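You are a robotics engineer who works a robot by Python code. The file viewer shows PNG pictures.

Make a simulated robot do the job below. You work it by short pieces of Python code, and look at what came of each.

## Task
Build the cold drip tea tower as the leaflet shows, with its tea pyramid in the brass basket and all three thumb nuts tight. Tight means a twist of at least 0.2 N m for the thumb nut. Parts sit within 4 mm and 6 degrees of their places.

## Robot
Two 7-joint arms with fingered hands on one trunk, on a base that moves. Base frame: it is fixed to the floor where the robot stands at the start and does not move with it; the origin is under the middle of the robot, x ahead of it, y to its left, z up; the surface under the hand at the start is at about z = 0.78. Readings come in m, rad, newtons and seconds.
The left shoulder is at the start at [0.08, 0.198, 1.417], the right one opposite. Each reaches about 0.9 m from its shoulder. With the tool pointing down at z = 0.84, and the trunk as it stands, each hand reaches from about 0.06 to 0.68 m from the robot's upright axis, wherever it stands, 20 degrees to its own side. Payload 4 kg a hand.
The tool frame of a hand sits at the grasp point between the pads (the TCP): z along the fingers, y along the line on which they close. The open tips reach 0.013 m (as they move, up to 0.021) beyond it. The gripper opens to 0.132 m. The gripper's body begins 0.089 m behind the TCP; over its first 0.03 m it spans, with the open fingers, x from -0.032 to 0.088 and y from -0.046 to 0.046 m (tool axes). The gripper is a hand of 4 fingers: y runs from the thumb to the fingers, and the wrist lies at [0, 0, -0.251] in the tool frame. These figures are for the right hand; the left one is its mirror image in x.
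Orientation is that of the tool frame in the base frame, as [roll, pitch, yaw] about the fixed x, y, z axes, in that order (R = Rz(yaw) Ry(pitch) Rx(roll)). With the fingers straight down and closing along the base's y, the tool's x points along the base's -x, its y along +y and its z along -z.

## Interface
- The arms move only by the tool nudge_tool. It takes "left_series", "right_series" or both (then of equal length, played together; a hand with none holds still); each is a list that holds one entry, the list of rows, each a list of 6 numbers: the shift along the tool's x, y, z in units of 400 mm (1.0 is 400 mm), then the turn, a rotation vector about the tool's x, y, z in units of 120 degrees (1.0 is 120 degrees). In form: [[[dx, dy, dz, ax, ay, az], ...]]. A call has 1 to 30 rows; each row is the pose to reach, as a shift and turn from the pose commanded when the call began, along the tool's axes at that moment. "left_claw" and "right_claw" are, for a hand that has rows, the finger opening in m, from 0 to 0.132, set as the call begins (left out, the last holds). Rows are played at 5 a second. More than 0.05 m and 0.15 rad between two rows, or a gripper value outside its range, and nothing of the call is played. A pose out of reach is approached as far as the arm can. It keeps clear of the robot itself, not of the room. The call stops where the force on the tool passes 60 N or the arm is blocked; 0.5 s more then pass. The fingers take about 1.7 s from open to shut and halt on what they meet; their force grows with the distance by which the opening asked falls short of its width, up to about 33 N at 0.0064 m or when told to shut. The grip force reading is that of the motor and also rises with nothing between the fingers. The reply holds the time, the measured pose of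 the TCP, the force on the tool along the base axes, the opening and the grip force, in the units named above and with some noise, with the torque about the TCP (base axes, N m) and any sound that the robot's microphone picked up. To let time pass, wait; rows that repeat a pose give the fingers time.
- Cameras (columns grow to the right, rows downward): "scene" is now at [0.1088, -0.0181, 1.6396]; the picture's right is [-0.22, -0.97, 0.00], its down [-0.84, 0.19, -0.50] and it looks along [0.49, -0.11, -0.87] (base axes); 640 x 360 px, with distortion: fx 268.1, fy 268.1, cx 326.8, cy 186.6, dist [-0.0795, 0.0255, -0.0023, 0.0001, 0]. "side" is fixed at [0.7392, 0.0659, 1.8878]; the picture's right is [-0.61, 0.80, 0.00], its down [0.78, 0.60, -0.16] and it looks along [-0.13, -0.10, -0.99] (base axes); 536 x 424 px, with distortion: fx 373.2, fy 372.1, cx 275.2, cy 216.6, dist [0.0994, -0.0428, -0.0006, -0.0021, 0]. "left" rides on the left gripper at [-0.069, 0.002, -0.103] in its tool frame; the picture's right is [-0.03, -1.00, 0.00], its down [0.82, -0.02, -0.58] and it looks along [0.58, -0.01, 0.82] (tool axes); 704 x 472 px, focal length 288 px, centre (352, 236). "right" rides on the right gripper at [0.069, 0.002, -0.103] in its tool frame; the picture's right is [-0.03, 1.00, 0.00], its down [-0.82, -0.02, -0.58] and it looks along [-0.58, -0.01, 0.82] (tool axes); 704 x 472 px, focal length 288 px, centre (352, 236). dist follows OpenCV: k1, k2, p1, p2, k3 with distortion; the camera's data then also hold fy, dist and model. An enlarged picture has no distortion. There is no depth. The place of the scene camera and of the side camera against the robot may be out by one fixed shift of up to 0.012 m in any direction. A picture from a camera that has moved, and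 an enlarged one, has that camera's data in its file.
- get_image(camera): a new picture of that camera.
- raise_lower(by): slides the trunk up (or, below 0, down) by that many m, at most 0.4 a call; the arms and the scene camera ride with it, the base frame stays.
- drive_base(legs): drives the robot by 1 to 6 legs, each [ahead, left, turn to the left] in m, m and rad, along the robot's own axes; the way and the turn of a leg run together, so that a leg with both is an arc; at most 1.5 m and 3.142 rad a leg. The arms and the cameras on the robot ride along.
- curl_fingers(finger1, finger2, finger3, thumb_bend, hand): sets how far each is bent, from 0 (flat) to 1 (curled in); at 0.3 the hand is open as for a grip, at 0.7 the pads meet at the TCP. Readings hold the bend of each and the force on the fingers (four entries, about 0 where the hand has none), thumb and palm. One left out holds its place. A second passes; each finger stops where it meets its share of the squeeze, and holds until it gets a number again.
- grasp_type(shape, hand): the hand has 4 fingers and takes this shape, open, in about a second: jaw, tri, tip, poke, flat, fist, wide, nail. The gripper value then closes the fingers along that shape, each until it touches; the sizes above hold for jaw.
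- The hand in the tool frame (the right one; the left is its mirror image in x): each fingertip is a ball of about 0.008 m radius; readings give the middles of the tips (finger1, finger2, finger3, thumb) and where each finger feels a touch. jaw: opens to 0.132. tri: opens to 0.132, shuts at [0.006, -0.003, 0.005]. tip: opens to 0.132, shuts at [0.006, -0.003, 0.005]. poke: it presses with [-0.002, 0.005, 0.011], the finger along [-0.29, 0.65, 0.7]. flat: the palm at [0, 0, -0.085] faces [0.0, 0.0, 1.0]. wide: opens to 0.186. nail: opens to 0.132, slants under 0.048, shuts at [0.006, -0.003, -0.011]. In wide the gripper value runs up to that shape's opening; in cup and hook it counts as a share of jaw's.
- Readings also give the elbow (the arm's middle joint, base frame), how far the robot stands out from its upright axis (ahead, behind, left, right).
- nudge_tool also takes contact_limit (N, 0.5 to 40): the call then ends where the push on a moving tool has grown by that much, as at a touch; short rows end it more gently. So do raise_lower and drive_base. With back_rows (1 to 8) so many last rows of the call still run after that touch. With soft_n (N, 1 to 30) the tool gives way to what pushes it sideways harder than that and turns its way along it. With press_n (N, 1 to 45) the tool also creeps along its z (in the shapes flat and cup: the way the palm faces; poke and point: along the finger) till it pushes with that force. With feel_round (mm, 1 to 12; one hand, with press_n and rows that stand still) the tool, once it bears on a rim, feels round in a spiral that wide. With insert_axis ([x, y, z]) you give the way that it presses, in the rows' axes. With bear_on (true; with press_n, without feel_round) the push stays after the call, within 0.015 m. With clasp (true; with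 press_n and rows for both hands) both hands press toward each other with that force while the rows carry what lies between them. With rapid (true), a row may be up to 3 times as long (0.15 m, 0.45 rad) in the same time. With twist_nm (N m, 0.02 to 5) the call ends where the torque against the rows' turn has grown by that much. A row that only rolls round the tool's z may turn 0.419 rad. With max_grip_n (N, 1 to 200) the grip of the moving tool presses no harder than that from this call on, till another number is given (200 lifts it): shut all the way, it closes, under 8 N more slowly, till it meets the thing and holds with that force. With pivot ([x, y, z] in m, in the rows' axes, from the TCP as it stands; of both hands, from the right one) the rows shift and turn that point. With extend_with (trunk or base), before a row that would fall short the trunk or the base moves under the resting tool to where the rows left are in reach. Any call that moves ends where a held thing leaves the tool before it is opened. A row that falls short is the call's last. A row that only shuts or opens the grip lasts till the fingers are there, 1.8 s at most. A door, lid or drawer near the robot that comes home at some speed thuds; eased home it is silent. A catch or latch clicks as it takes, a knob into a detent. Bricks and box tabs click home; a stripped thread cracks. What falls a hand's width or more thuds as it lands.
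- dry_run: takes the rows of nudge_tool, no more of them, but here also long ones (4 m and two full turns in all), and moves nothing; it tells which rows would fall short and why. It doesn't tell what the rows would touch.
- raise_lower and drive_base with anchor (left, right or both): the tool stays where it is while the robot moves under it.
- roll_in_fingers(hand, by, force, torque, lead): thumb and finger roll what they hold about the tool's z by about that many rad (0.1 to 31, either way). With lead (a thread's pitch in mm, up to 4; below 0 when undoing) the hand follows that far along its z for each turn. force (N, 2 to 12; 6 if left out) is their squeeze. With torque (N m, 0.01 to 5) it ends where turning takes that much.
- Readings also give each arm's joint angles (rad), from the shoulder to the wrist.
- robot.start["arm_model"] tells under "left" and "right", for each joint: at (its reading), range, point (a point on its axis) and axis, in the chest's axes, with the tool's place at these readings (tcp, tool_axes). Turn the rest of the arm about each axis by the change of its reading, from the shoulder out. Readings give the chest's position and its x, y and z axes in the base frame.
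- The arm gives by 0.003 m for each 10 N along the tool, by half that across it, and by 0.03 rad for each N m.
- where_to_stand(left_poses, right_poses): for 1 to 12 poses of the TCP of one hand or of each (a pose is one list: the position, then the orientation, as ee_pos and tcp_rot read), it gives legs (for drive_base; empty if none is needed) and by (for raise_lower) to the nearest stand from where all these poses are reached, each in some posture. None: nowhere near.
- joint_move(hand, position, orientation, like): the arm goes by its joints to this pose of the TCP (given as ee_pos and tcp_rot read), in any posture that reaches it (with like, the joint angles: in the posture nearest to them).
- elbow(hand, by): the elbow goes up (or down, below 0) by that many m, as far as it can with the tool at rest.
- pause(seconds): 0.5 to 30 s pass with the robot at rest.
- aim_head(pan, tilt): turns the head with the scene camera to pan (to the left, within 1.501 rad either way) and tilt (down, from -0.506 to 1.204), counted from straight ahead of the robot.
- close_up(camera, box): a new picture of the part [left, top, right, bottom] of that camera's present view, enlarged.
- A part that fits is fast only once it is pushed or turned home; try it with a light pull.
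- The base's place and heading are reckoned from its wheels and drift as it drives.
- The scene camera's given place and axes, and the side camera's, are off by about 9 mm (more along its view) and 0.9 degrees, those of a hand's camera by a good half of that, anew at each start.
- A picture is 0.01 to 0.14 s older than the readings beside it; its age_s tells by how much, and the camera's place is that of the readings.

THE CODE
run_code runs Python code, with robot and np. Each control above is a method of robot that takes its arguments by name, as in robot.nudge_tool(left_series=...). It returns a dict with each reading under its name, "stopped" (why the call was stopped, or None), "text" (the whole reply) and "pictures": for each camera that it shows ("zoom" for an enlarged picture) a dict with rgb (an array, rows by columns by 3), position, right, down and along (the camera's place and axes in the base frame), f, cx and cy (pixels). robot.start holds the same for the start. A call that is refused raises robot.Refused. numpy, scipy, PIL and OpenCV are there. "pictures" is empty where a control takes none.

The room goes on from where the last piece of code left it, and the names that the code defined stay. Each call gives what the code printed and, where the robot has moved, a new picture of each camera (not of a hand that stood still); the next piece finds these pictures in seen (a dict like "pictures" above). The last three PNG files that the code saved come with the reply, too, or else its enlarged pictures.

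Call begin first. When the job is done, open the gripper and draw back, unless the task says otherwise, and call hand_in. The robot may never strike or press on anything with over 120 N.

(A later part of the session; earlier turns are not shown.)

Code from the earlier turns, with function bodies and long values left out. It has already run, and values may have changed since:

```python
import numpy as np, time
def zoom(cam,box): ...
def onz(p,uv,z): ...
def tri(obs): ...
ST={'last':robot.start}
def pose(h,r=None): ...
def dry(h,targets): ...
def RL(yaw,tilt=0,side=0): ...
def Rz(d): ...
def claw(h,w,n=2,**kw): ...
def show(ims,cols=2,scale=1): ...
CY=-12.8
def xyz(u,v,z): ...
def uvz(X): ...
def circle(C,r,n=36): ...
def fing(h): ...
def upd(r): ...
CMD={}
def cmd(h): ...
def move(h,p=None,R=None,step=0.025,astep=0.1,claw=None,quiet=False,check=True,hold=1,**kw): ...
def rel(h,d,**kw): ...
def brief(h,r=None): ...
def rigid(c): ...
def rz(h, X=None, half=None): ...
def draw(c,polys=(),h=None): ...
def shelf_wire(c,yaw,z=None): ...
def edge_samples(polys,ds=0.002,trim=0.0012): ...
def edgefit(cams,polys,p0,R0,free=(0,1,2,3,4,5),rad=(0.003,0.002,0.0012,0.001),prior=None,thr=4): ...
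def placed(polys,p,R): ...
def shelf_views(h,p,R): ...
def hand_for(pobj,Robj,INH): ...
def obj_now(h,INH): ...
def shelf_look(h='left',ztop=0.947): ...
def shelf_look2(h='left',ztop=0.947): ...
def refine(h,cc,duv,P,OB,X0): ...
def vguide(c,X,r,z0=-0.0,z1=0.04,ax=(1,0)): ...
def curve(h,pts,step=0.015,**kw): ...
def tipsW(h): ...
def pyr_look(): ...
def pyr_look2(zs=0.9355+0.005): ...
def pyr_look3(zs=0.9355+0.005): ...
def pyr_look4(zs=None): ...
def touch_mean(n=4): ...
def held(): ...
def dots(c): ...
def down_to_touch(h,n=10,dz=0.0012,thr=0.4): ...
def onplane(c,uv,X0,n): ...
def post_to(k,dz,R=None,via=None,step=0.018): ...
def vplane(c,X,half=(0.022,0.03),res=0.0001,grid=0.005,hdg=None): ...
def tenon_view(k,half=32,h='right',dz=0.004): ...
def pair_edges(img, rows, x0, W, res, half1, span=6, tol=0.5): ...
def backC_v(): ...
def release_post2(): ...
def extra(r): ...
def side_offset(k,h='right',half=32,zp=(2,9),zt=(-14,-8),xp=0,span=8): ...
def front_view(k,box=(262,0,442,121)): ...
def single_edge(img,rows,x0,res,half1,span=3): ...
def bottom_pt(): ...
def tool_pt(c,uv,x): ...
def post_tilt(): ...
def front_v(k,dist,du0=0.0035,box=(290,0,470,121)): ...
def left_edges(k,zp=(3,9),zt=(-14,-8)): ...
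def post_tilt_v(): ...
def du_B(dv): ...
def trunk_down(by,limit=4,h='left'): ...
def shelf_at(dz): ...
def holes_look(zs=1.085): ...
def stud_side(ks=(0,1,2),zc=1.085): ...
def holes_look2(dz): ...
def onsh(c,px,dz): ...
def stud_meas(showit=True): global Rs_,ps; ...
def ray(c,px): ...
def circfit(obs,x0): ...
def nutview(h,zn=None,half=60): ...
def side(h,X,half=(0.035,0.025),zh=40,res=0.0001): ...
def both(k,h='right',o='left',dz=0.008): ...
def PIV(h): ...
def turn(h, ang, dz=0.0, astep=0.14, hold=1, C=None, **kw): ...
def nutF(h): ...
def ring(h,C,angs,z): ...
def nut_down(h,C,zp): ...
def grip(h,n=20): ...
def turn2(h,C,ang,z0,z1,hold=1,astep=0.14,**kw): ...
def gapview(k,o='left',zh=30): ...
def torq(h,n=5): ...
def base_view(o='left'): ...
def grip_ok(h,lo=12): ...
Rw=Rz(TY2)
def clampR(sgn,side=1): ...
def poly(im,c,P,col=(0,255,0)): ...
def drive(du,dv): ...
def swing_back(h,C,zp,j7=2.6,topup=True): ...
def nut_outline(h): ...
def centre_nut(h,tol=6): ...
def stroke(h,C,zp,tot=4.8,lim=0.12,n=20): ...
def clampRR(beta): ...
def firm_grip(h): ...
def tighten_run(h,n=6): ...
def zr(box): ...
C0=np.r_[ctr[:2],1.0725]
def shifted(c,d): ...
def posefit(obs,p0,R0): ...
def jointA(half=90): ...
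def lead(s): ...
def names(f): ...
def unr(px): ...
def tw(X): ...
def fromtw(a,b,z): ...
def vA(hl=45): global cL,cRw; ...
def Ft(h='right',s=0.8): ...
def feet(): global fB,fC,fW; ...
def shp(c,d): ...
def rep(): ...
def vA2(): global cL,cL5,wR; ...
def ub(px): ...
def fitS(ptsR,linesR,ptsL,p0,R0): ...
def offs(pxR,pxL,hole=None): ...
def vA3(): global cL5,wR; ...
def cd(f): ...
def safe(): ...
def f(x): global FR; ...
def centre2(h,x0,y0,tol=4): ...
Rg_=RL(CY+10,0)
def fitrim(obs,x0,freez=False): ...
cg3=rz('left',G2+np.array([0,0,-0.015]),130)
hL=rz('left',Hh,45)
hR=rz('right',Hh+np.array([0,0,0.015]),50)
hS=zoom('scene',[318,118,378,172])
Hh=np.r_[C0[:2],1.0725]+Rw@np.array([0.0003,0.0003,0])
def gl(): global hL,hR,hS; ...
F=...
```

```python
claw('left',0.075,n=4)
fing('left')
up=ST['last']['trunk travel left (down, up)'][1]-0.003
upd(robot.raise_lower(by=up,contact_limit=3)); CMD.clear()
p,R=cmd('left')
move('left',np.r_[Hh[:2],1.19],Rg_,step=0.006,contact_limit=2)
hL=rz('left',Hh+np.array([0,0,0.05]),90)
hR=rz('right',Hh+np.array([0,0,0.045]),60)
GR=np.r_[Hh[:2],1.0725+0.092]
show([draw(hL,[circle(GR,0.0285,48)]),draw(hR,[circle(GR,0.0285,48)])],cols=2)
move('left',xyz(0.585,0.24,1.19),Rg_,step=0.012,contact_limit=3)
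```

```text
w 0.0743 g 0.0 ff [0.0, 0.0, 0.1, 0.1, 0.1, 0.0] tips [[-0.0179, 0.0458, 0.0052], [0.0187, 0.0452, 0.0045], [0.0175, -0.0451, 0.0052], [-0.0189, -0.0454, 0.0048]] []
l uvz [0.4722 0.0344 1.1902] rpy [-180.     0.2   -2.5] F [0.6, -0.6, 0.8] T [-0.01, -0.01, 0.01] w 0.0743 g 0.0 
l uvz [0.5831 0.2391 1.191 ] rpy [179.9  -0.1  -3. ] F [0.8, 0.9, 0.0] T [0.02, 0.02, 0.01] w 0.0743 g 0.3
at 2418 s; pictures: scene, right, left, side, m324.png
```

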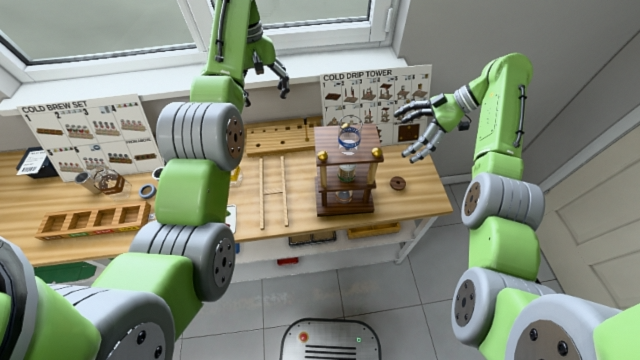

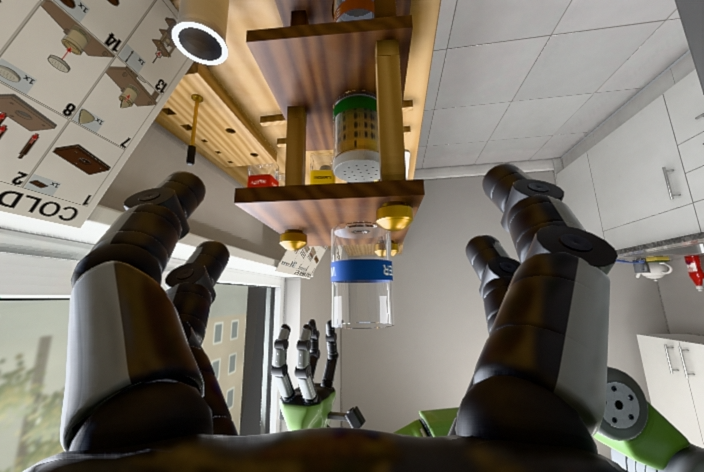

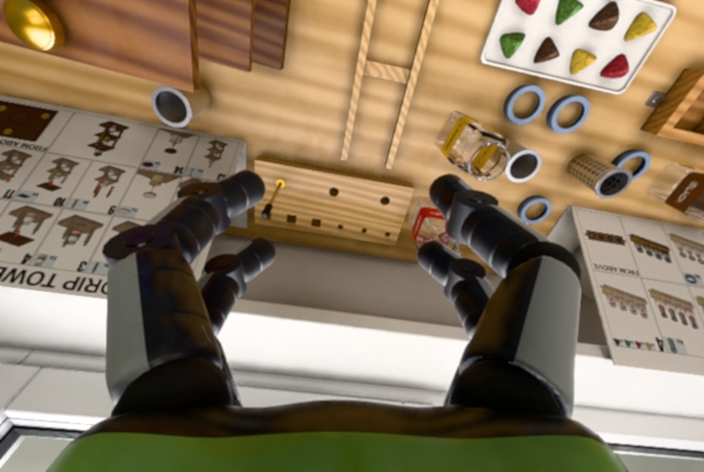

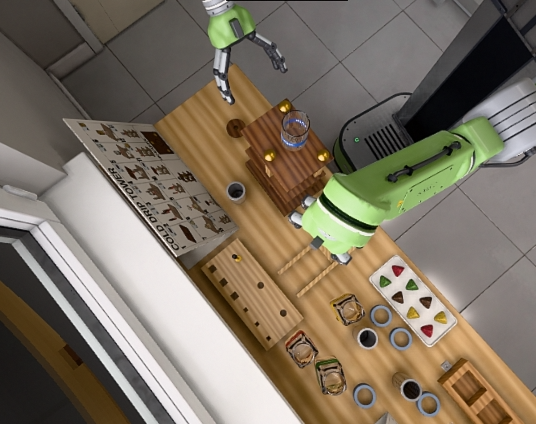

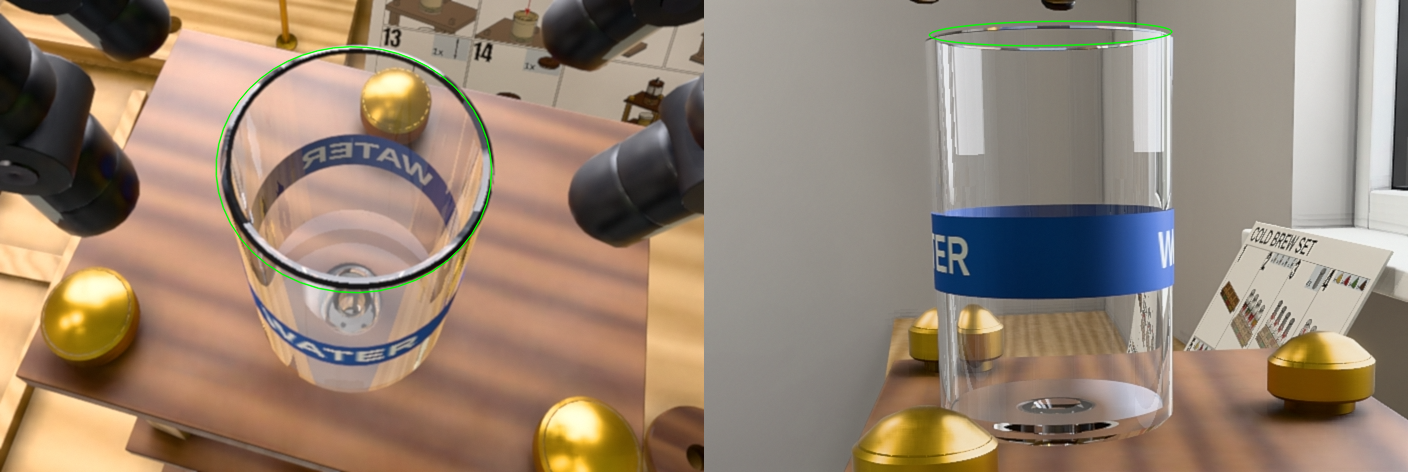

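```python
N0=xyz(0.753,0.14,0.922)
for hd,tl in ((-35,55),(-40,50),(-30,60),(-45,58)):
    Rn_=RL(CY+hd,tl)
    T=lambda P:P-Rn_@PIV('left')
    pre=T(N0)-0.06*Rn_[:,2]
    seq=[(xyz(0.60,0.27,1.10),RL(CY-15,30)),(pre,Rn_),(T(N0),Rn_),(T(N0+np.array([0,0,0.05])),Rn_),(T(xyz(0.62,0.22,1.15)),Rn_),(T(xyz(0.58,0.18,1.32)),Rn_),(T(np.r_[Hh[:2],1.32]),Rn_),(T(np.r_[Hh[:2],1.19]),Rn_)]
    print(hd,tl,dry('left',seq)[:400])
```

```text
-35 55 left hand would fall short: row 3 (row 3: the arm is stretched; short by 0.026 m and 0.0 rad; another posture of the arm reaches the last pose; with extend_with the robot looks for a place from which the rows are in reach)
-40 50 left hand would fall short: row 3, 4 (row 3: the arm is stretched; short by 0.04 m and 0.0 rad; another posture of the arm reaches the last pose; with extend_with the robot looks for a place from which the rows are in reach)
-30 60 left hand would fall short: row 3 (row 3: the arm is stretched; short by 0.017 m and 0.0 rad; another posture of the arm reaches the last pose; with extend_with the robot looks for a place from which the rows are in reach)
-45 58 left hand would fall short: row 3, 4 (row 3: the arm is stretched; short by 0.05 m and 0.0 rad; another posture of the arm reaches the last pose; with extend_with the robot looks for a place from which the rows are in reach)
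at 2418 s; pictures: scene, side
```

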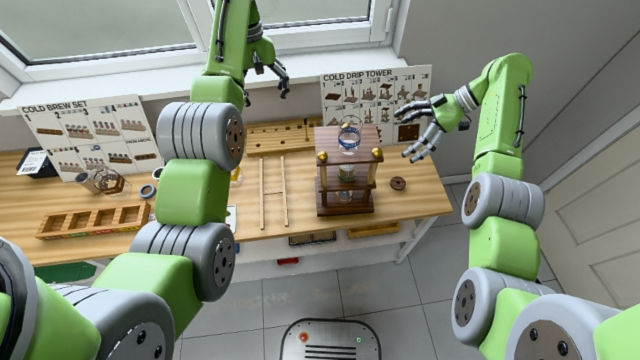

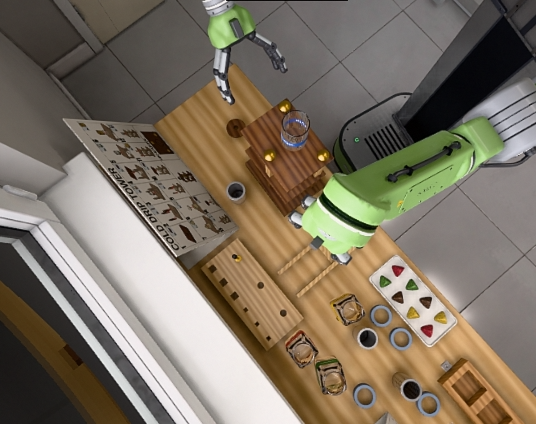

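```python
print('foot from before',uvz(onz(cg3,(629,402),0.811)))
Rn_=RL(CY-33,55); Tn_=lambda P:np.array(P)-Rn_@PIV('left')
claw('left',0.032,n=3)
move('left',xyz(0.60,0.28,1.17),RL(CY-15,30),step=0.015)
upd(robot.raise_lower(by=-0.11)); CMD.clear()
hdir=Rz(CY-33)@np.array([1.,0,0])
N0=xyz(0.753,0.143,0.922)
pre=Tn_(N0)-0.06*hdir
print(dry('left',[(pre+np.array([0,0,0.03]),Rn_),(pre,Rn_),(Tn_(N0),Rn_)]))
curve('left',[(pre+np.array([0,0,0.04])-0.03*hdir,Rn_),(pre,Rn_)],contact_limit=3)
n1=rz('left',N0+np.array([0,0,-0.05]),135)
nR=rz('right',N0+np.array([0,0,-0.05]),50)
ax_=[np.array([N0+np.array([0,0,0.011]),np.r_[N0[:2],0.808]])]
show([draw(n1,ax_),draw(nR,ax_)],cols=2)
```

```text
foot from before [0.7546 0.1398 0.811 ]
l uvz [0.5997 0.2803 1.1712] rpy [180.  -30.3 -27.7] F [0.6, -0.7, 0.0] T [-0.02, 0.02, 0.0] w 0.0318 g 0.2 
every row is in reach
l uvz [0.7081 0.1734 0.9402] rpy [-180.  -55.  -46.] F [0.2, -0.3, 0.1] T [-0.02, -0.01, 0.01] w 0.0318 g 0.0
at 2432 s; pictures: scene, right, left, side, m325.png
```

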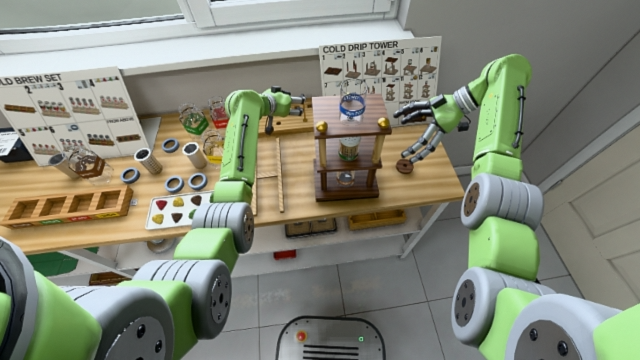

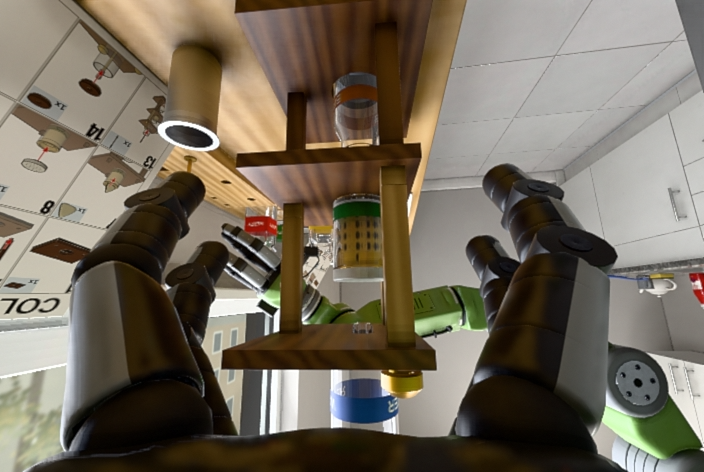

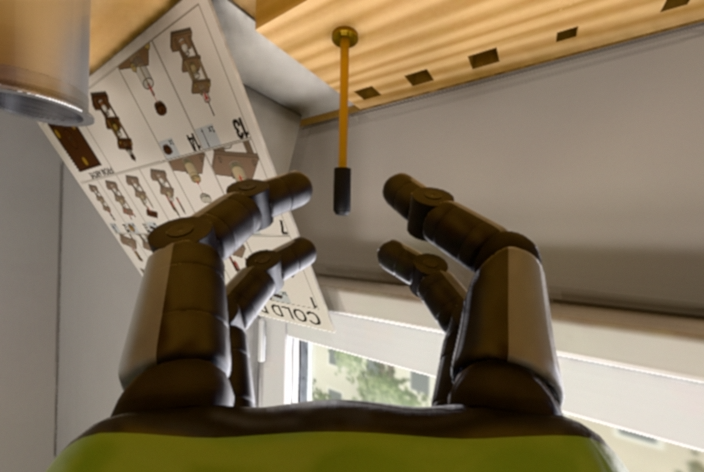

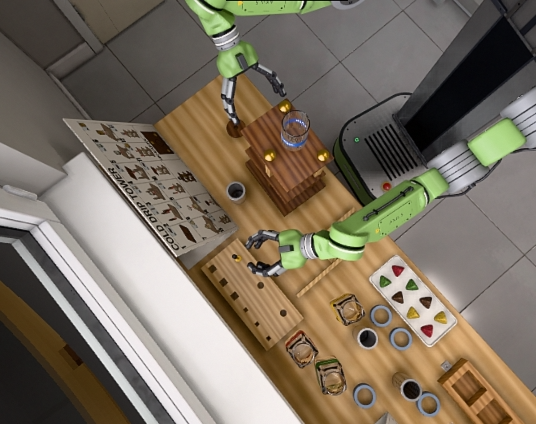

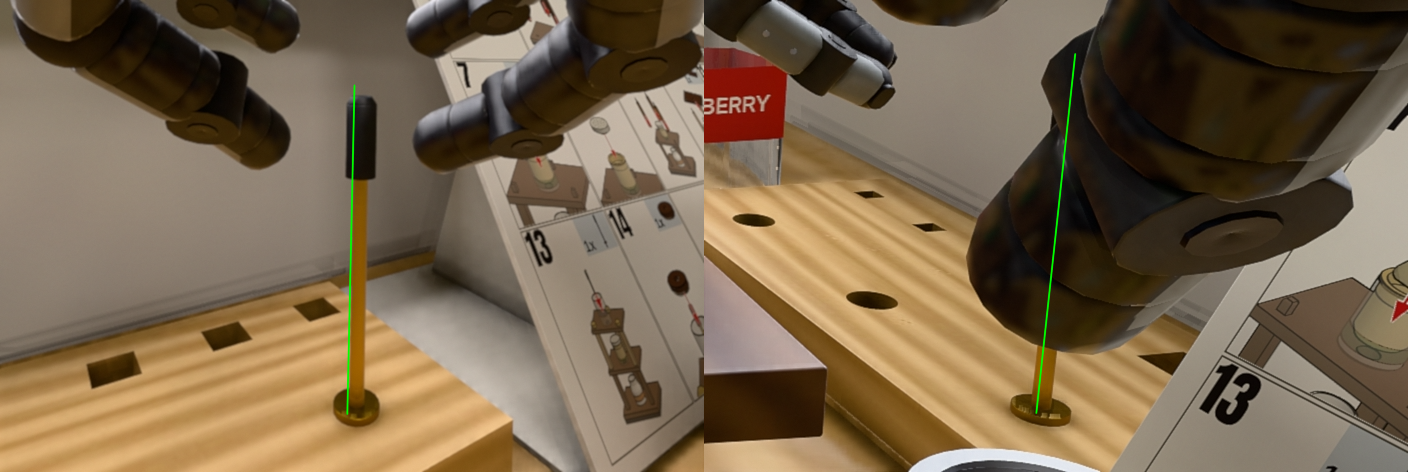

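```python
Xf=tri([(n1,(356.5,404)),(nR,(336.5,406))]); print(uvz(Xf[0]),Xf[1])
print('left only',uvz(onz(n1,(356.5,404),0.811)),'right only',uvz(onz(nR,(336.5,406),0.811)))
Nf=xyz(0.7545,0.1395,0.811)
for px in ((361,96),(361,180),(346,140),(376,140),(350,300),(366,300),(333,407),(379,407)):
    X=onplane(n1,px,Nf,hdir); print(px,uvz(X),'lat %.1f'%((X-Nf)@np.cross((0,0,1),hdir)*1000))
```

```text
[0.7516 0.1398 0.8119] [0.4, 0.4]
left only [0.752  0.1393 0.811 ] right only [0.7535 0.1419 0.811 ]
(361, 96) [0.7541 0.1389 0.9285] lat -0.7
(361, 180) [0.7537 0.1383 0.8962] lat -1.4
(346, 140) [0.7571 0.1434 0.9115] lat 4.7
(376, 140) [0.7508 0.1338 0.9117] lat -6.8
(350, 300) [0.7555 0.141  0.8498] lat 1.8
(366, 300) [0.7521 0.1359 0.85  ] lat -4.4
(333, 407) [0.7586 0.1457 0.8082] lat 7.5
(379, 407) [0.7489 0.1309 0.8087] lat -10.3
at 2432 s; pictures: none, as the robot has not moved
```

```python
N0=xyz(0.753,0.1392,0.918)
move('left',Tn_(N0)-0.025*hdir,Rn_,step=0.008,contact_limit=2)
move('left',Tn_(N0),Rn_,step=0.004,contact_limit=2,hold=2)
claw('right',0.01,n=4)
def nv():
    global n1,nR
    p,R=pose('left'); P=p+R@PIV('left')
    n1=rz('left',P,70); nR=rz('right',P+np.array([0,0,-0.01]),28)
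    show([draw(n1,[],'left'),nR['rgb']],cols=2)
nv(); fing('left')
```

```text
l uvz [0.7383 0.1503 0.9338] rpy [-180.  -55.  -46.] F [0.1, -0.6, -0.2] T [-0.02, 0.0, 0.0] w 0.0318 g 0.2 
l uvz [0.7596 0.136  0.937 ] rpy [-180.  -55.  -46.] F [0.0, 0.9, 0.4] T [0.01, -0.01, 0.03] w 0.0318 g 0.1 
   w 0.0318 g 0.2 ff [0.1, 0.1, 0.0, 0.1, 0.1, 0.0] tips [[-0.0182, 0.0251, 0.0048], [0.018, 0.0235, 0.0059], [0.0177, -0.0237, 0.0049], [-0.0196, -0.0236, 0.0051]] []
at 2440 s; pictures: scene, right, left, side, m326.png
```

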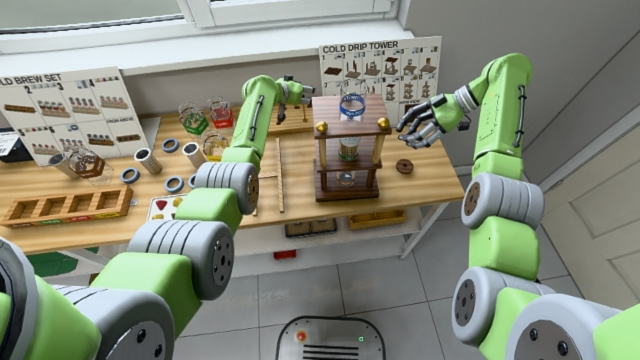

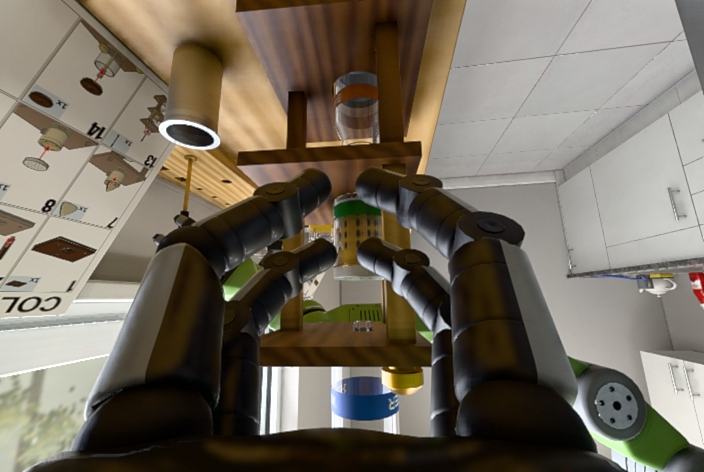

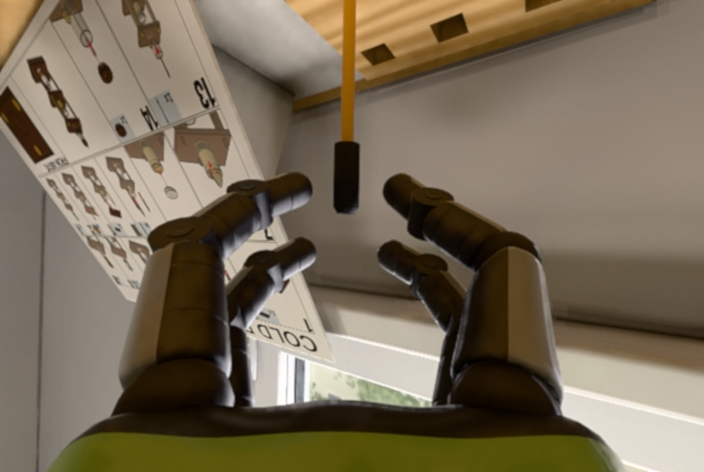

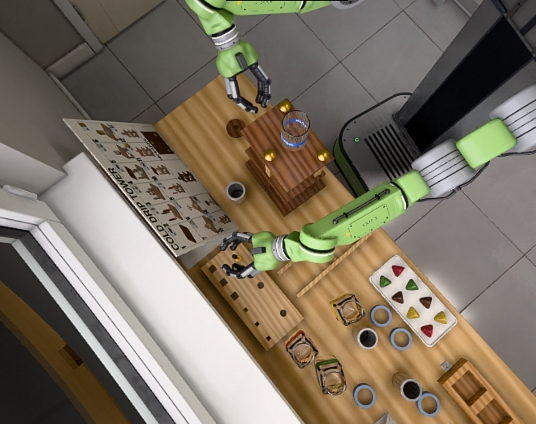

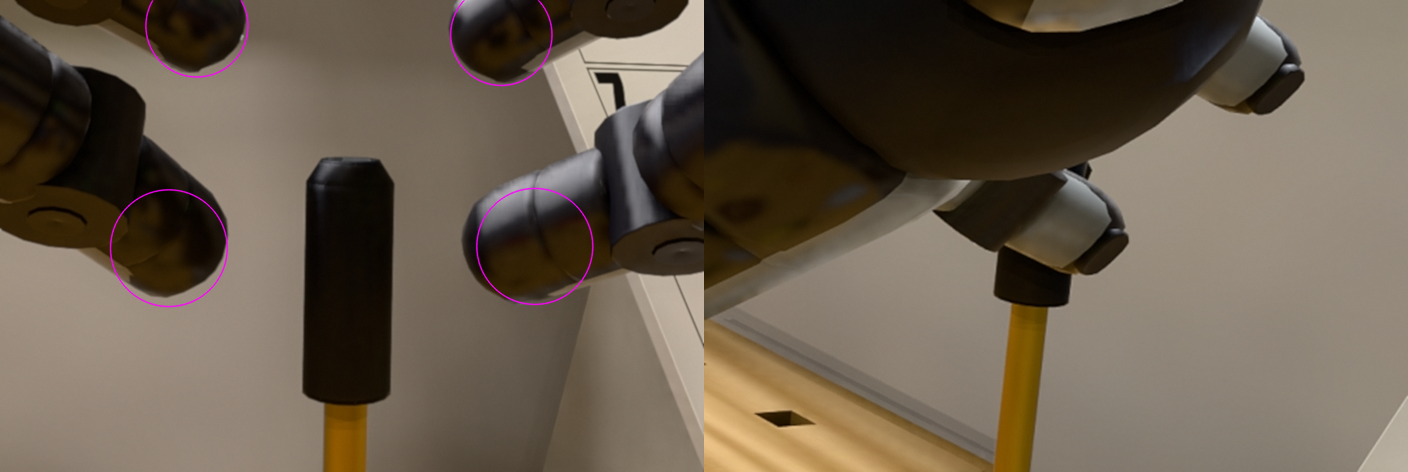

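```python
p,R=pose('left'); P=p+R@PIV('left')
nR=rz('right',P+np.array([0,0,-0.02]),40)
axn=[np.array([np.r_[P[:2],0.9285],np.r_[P[:2],0.811]])]
z=zoom('side',[215,232,265,282])
print(uvz(nR['position']),uvz(P))
show([draw(nR,axn,'left'),z['rgb']],cols=2)
```

```text
[ 0.4442 -0.2413  1.0286] [0.7539 0.1387 0.9191]
at 2440 s; pictures: m327.png
```

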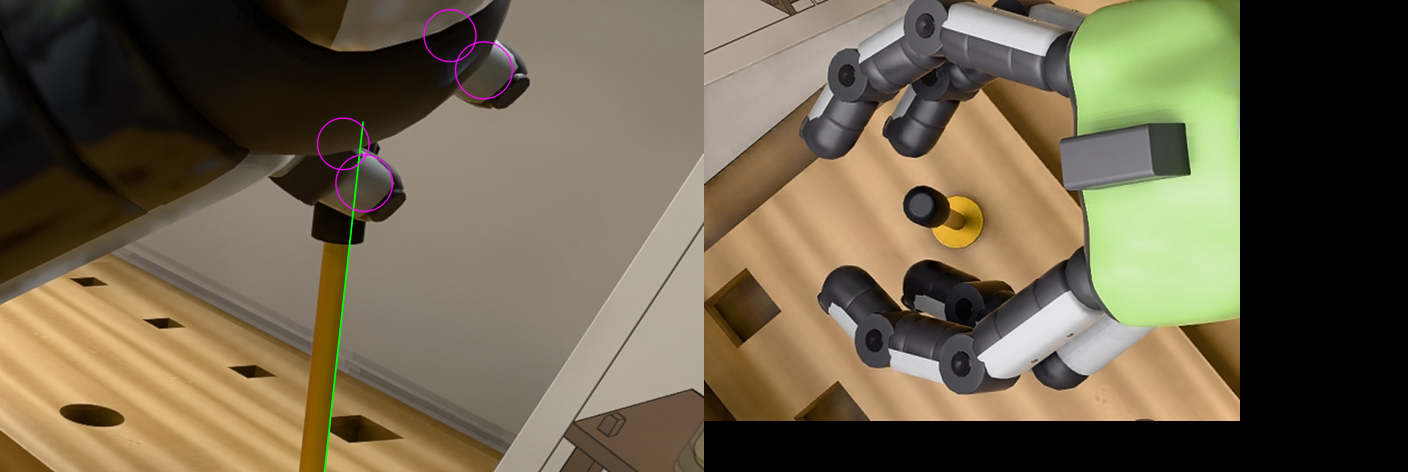

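```python
rel('left',-0.003*hdir,step=0.002,check=False,hold=2)
claw('left',0.017,n=3)
def nv2():
    global n1,nR,z
    p,R=pose('left'); P=p+R@PIV('left'); print(uvz(P))
    nR=rz('right',P+np.array([0,0,-0.02]),30)
    axn=[np.array([np.r_[P[:2],0.9285],np.r_[P[:2],0.811]])]
    z=zoom('side',[222,243,252,271]); n1=rz('left',P,60)
    show([draw(nR,axn,'left'),z['rgb'],n1['rgb']],cols=2)
nv2(); fing('left')
```

```text
l uvz [0.7579 0.1377 0.9361] rpy [-180.  -55.  -46.] F [0.8, -0.1, 0.8] T [0.0, -0.01, -0.04] w 0.0318 g 0.1 
[0.7522 0.1406 0.9181]
   w 0.0179 g 0.1 ff [0.1, 0.0, 0.0, 0.0, 0.1, 0.1] tips [[-0.0183, 0.016, 0.0047], [0.0186, 0.0161, 0.0053], [0.0177, -0.0173, 0.0048], [-0.0192, -0.0167, 0.0051]] []
at 2442 s; pictures: scene, left, side, m328.png
```

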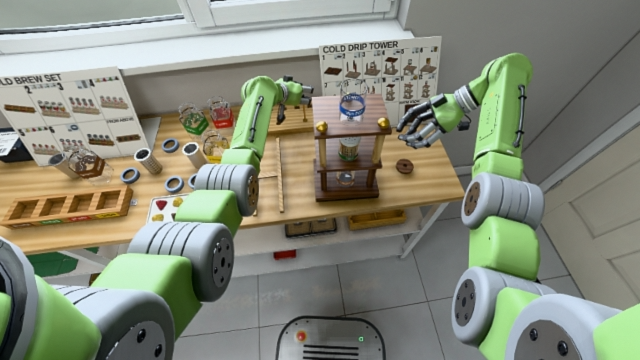

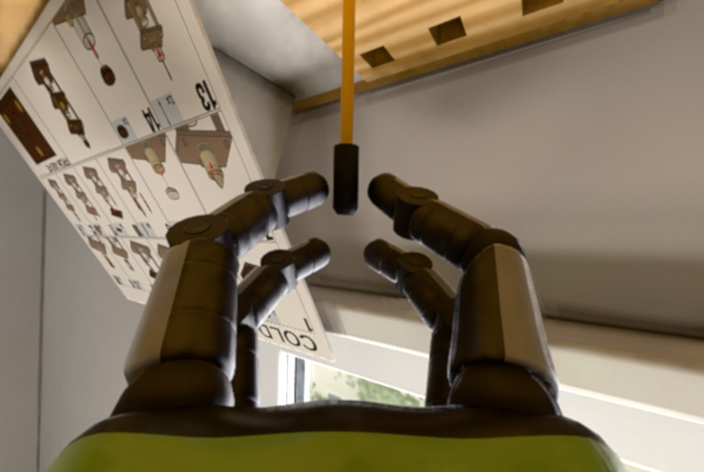

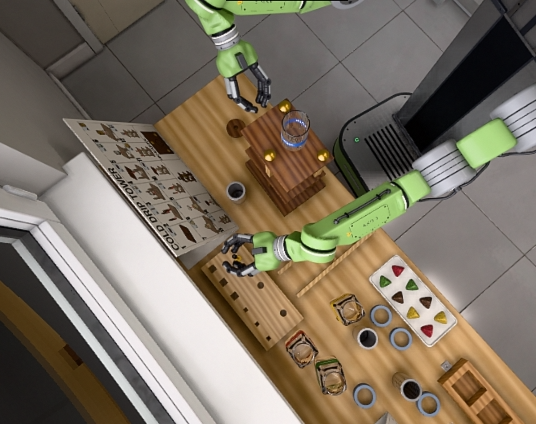

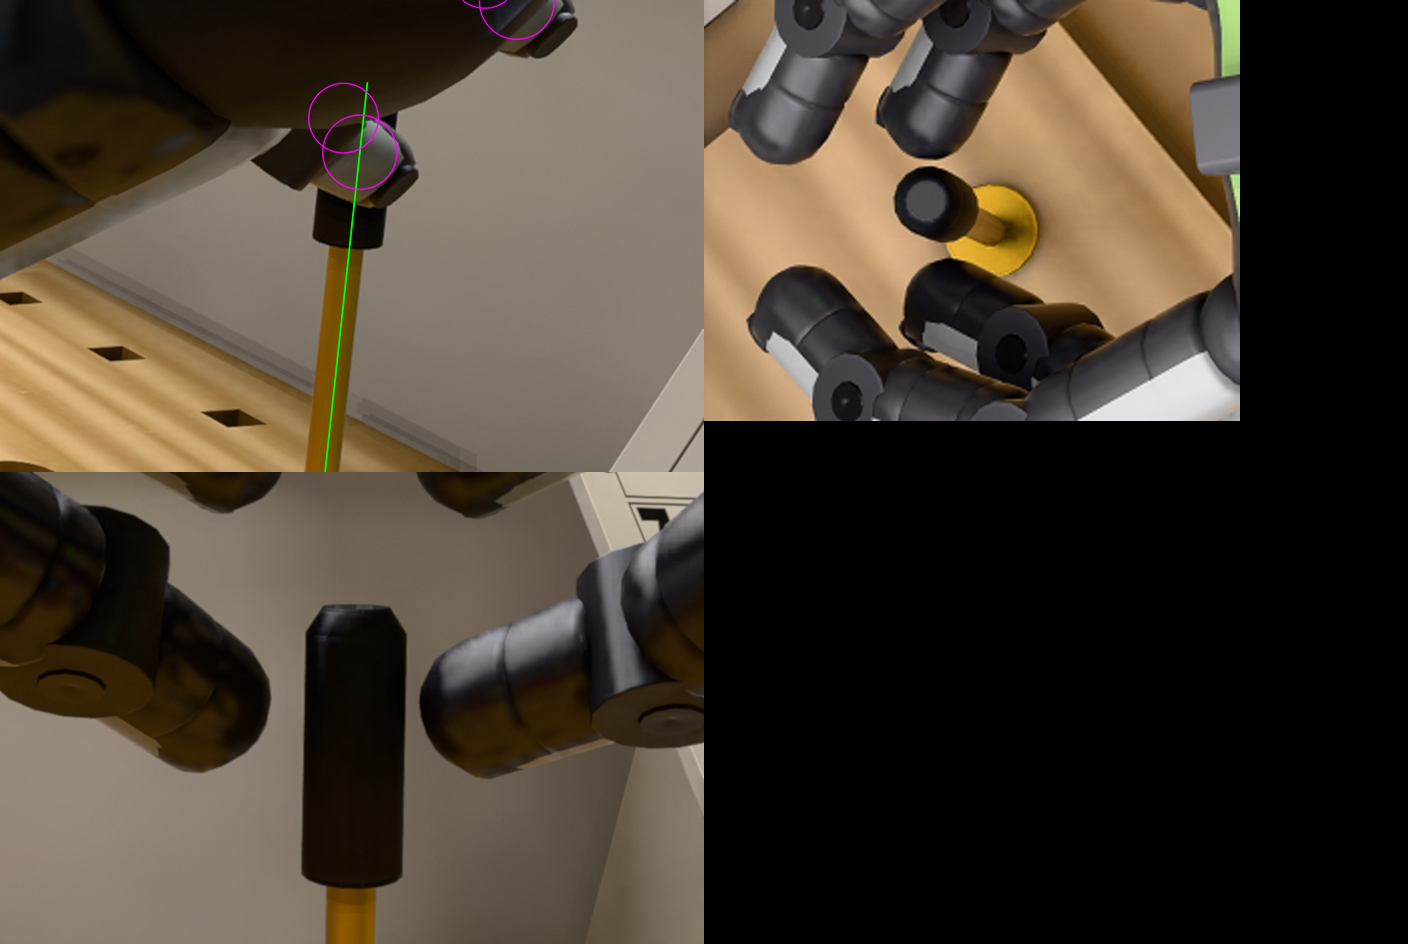

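```python
claw('left',0.0,n=6,max_grip_n=7)
brief('left');fing('left')
ff=ST['last']['left_finger forces']
if min(ff[0],ff[4])>3:
    upd(robot.raise_lower(by=0.035,contact_limit=4)); CMD.clear(); print(ST['last']['stopped'])
    fing('left'); Ft('left',0.5)
p,R=pose('left'); P=p+R@PIV('left')
nR=rz('right',P+np.array([0,0,-0.07]),45); n1=rz('left',P+np.array([0,0,-0.03]),170)
axn=[np.array([P+np.array([0,0,0.011]),P+np.array([0,0,-0.14])])]
show([draw(nR,axn),draw(n1,axn)],cols=2)
```

```text
l uvz [0.7579 0.1377 0.9358] rpy [-180.  -55.  -46.] F [0.3, 0.5, 0.0] T [-0.01, 0.02, -0.01] w 0.006 g 7.2 
   w 0.006 g 7.2 ff [6.1, 0.0, 0.0, 0.0, 6.2, 0.0] tips [[-0.018, 0.0101, 0.0051], [0.0176, 0.0061, 0.0038], [0.0178, -0.0069, 0.0044], [-0.0191, -0.012, 0.0046]] [('left_touch', [[-0.0179, 0.0057, 0.006], None, None, [-0.0182, -0.0053, 0.0049]])]
None
   w 0.006 g 7.0 ff [6.0, 0.1, 0.0, 0.1, 6.3, 0.0] tips [[-0.018, 0.0101, 0.0051], [0.0176, 0.0061, 0.0038], [0.0178, -0.0069, 0.0044], [-0.0191, -0.012, 0.0046]] [('left_touch', [[-0.0177, 0.0051, 0.0063], None, None, [-0.0181, -0.0065, 0.0061]])]
  F tower [-0.2 -0.2 -0.5] T [-0.01 -0.01  0.04] tcp [278.4 118.7 970.8]
at 2447 s; pictures: scene, right, left, side, m329.png
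```

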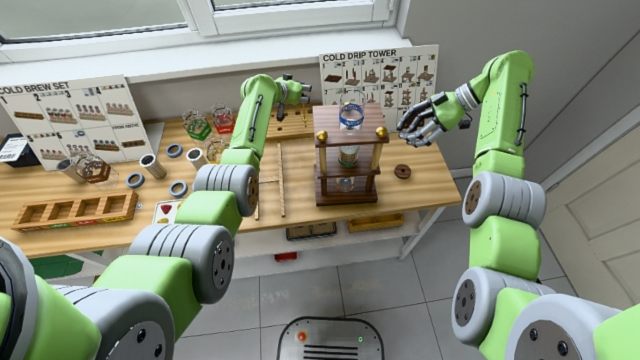

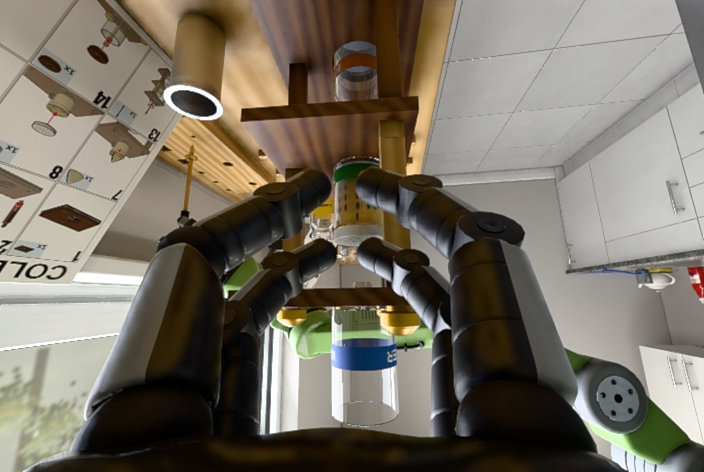

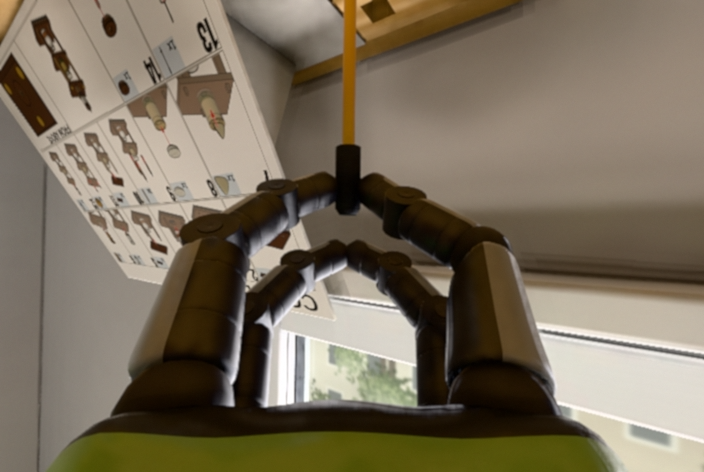

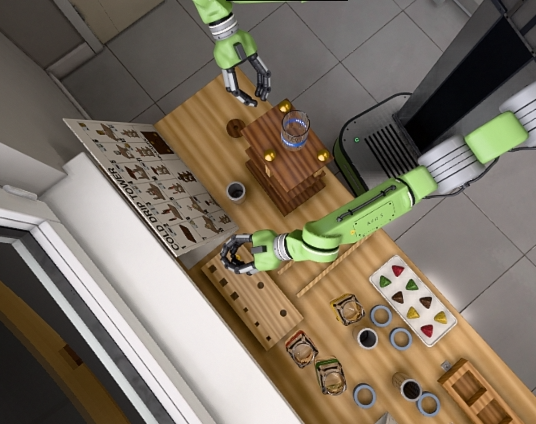

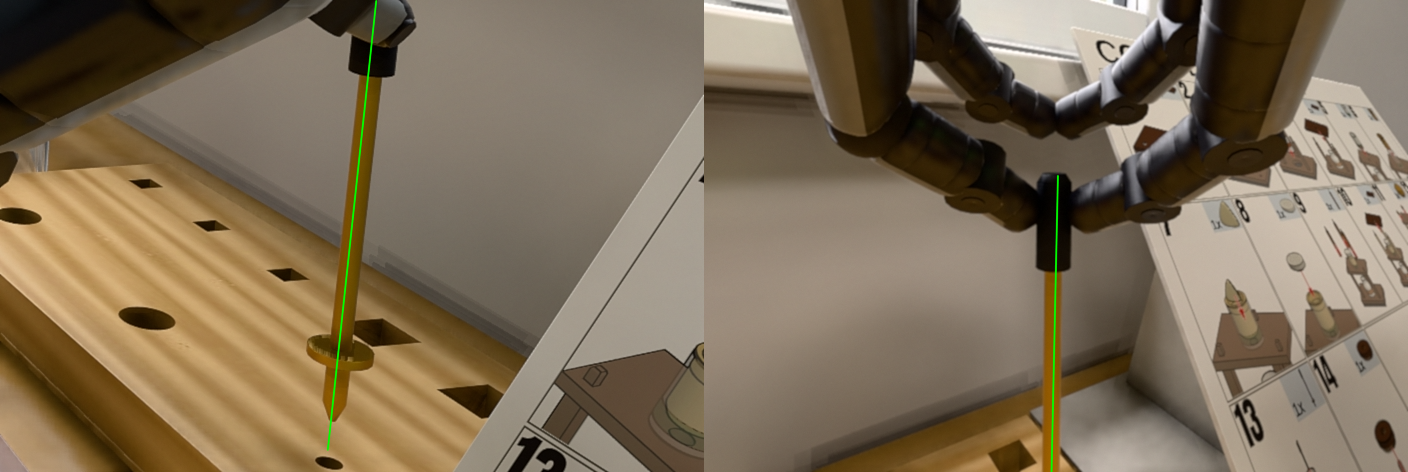

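```python
up=ST['last']['trunk travel left (down, up)'][1]-0.003
upd(robot.raise_lower(by=up)); CMD.clear()
claw('right',0.12,n=4)
curve('left',[(Tn_(xyz(0.68,0.2,1.12)),Rn_),(Tn_(xyz(0.60,0.20,1.24)),Rn_),(Tn_(xyz(0.57,0.15,1.315)),Rn_)],step=0.012)
fing('left'); r=ST['last']; print(r['left_joint angles'],r['chest position'])
p,R=pose('left'); P=p+R@PIV('left')
nR=rz('right',P+np.array([0,0,-0.09]),90)
axn=[np.array([P+np.array([0,0,0.011]),P+np.array([0,0,-0.13])])]
show([draw(nR,axn)],cols=1)
```

```text
l uvz [0.5754 0.1453 1.3341] rpy [-179.9  -55.   -46. ] F [0.7, -0.4, 0.1] T [0.01, 0.0, 0.0] w 0.0058 g 7.1 
   w 0.0058 g 7.1 ff [6.1, 0.0, 0.0, 0.0, 6.2, 0.0] tips [[-0.018, 0.0101, 0.0051], [0.0176, 0.0061, 0.0038], [0.0178, -0.0069, 0.0044], [-0.0191, -0.012, 0.0046]] [('left_touch', [[-0.0181, 0.0064, 0.0058], None, None, [-0.0181, -0.0057, 0.0056]])]
[-0.042, 0.183, 1.07, 1.335, 0.97, -2.03, -1.082] [-0.0567, 0.1818, 1.4215]
at 2459 s; pictures: scene, right, left, side, m330.png
```

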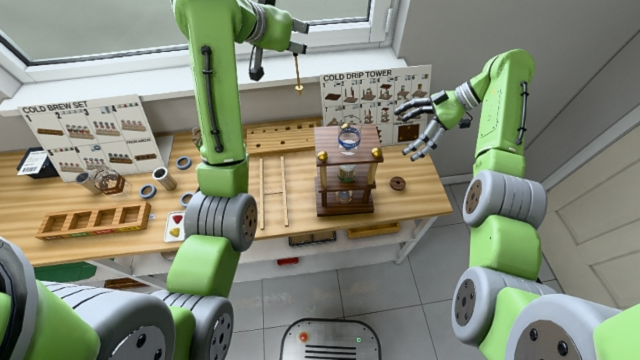

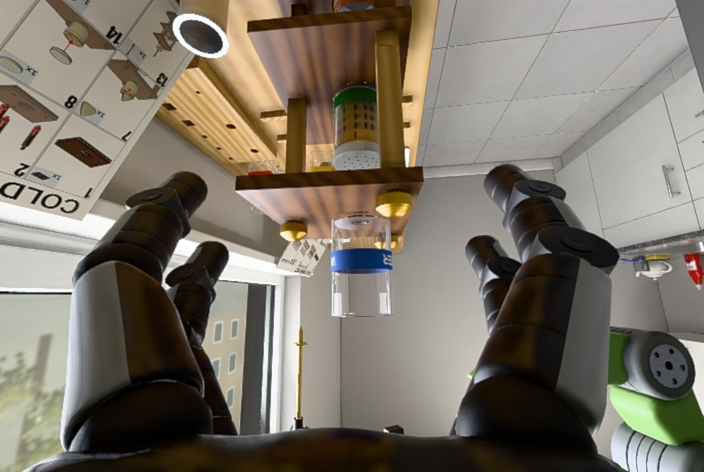

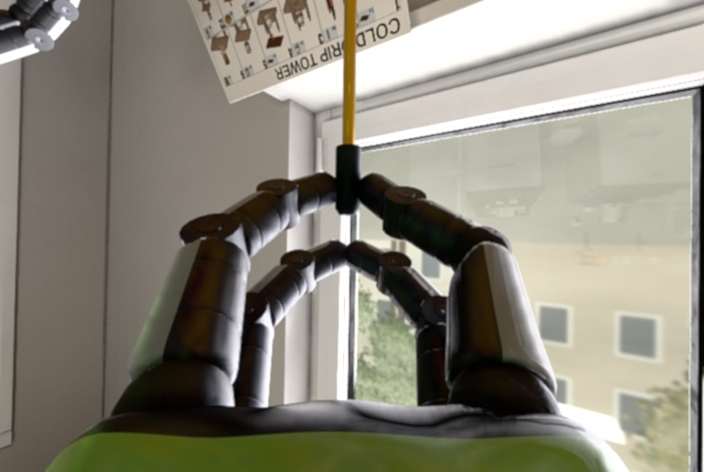

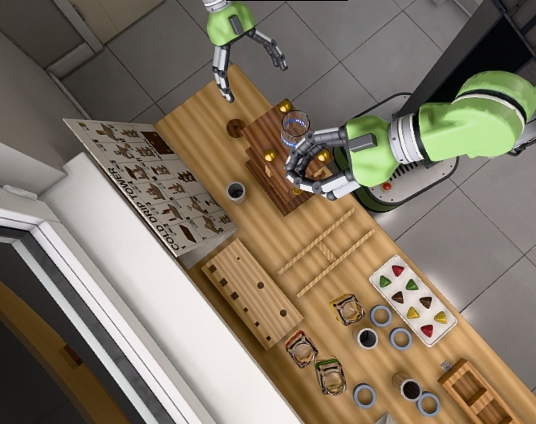

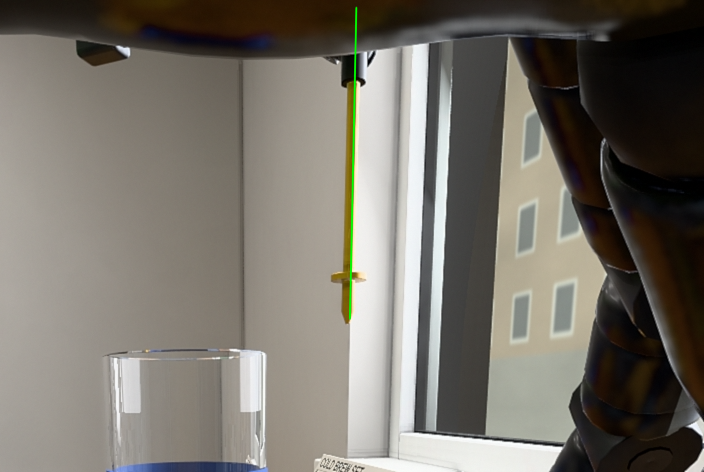

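```python
NT=np.r_[Hh[:2],1.315]+Rw@np.array([0.001,0,0])
print(dry('left',[(Tn_(NT),Rn_),(Tn_(NT)-np.array([0,0,0.06]),Rn_),(Tn_(NT)-np.array([0,0,0.13]),Rn_)]))
move('left',Tn_(NT),Rn_,step=0.01,contact_limit=2,hold=2)
def nw(zc,hr=45,box=(325,95,385,160)):
    global nR,nS,n1
    p,R=pose('left'); P=p+R@PIV('left'); print('pinch',tw(P).round(1))
    nR=rz('right',np.r_[Hh[:2],zc],hr); nS=zoom('scene',list(box))
    show([nR['rgb'],nS['rgb']],cols=2)
nw(1.16,60)
```

```text
every row is in reach
l uvz [0.4818 0.03   1.3317] rpy [-179.8  -54.9  -46. ] F [0.0, -0.6, -0.4] T [-0.02, 0.0, -0.01] w 0.0058 g 7.4 
pinch [   3.1   -1.5 1313.9]
at 2465 s; pictures: scene, left, side, m331.png
```

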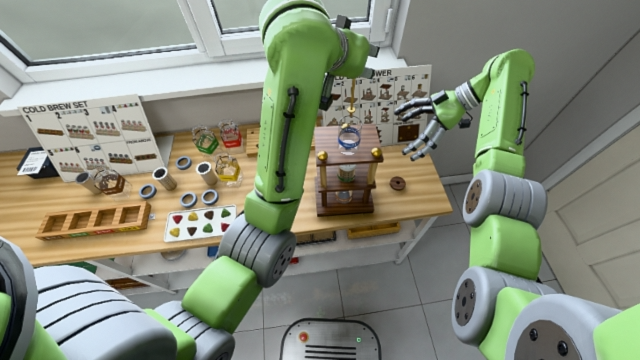

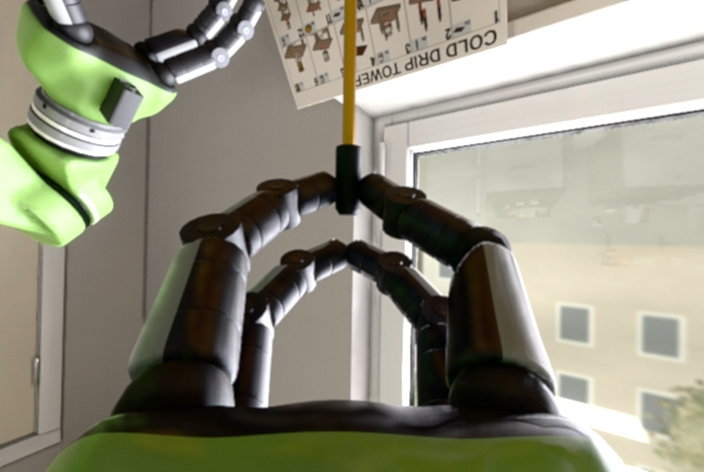

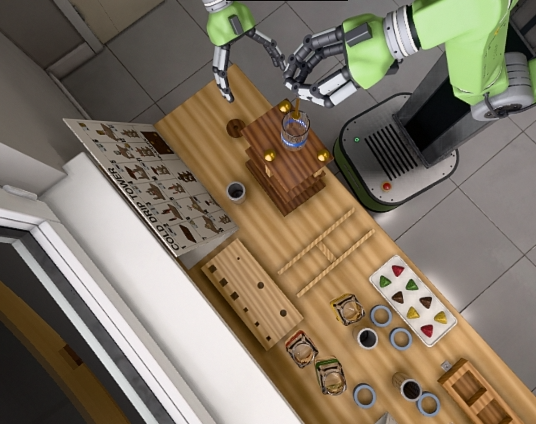

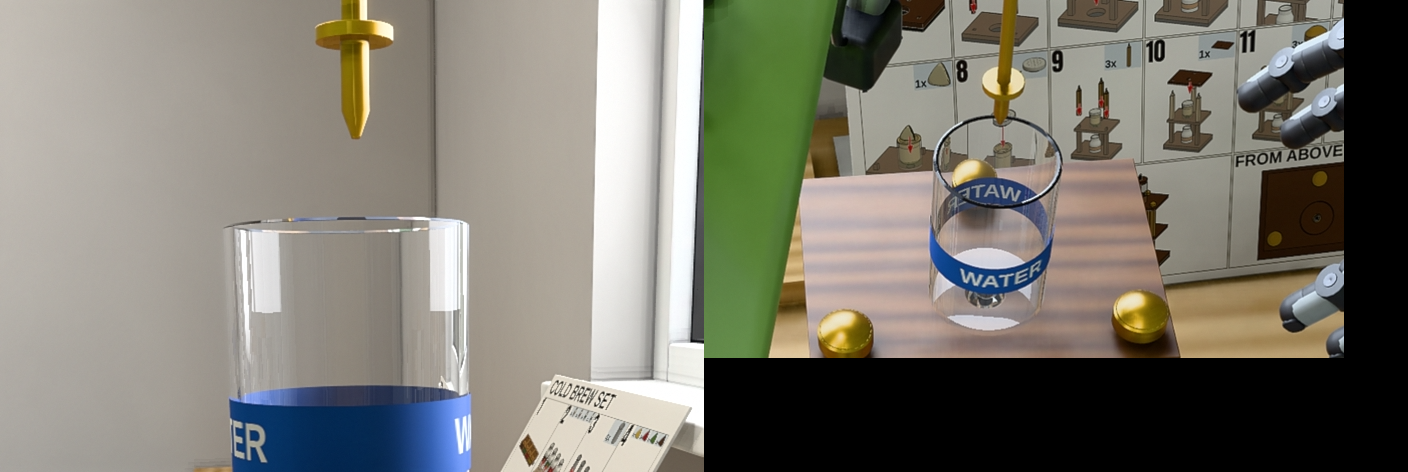

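```python
NT=np.r_[Hh[:2],1.222]+Rw@np.array([0.0,-0.001,0])
move('left',Tn_(NT),Rn_,step=0.008,contact_limit=1.5,hold=2)
fing('left')
nw(1.095,34,(331,122,367,160))
n1=rz('left',np.r_[Hh[:2],1.16],90); show([n1['rgb']],cols=1)
```

```text
l uvz [0.4791 0.0319 1.2413] rpy [-179.9  -55.   -46. ] F [-0.4, 0.4, -0.7] T [0.0, -0.01, 0.0] w 0.0058 g 7.3 
   w 0.0058 g 7.3 ff [6.1, 0.0, 0.1, 0.0, 6.1, 0.0] tips [[-0.018, 0.0101, 0.0051], [0.0176, 0.0061, 0.0038], [0.0178, -0.0069, 0.0044], [-0.0191, -0.012, 0.0046]] [('left_touch', [[-0.018, 0.0057, 0.0058], None, None, [-0.0174, -0.0059, 0.0061]])]
pinch [   0.3    0.3 1223.5]
at 2470 s; pictures: scene, left, side, m332.png, m333.png
```

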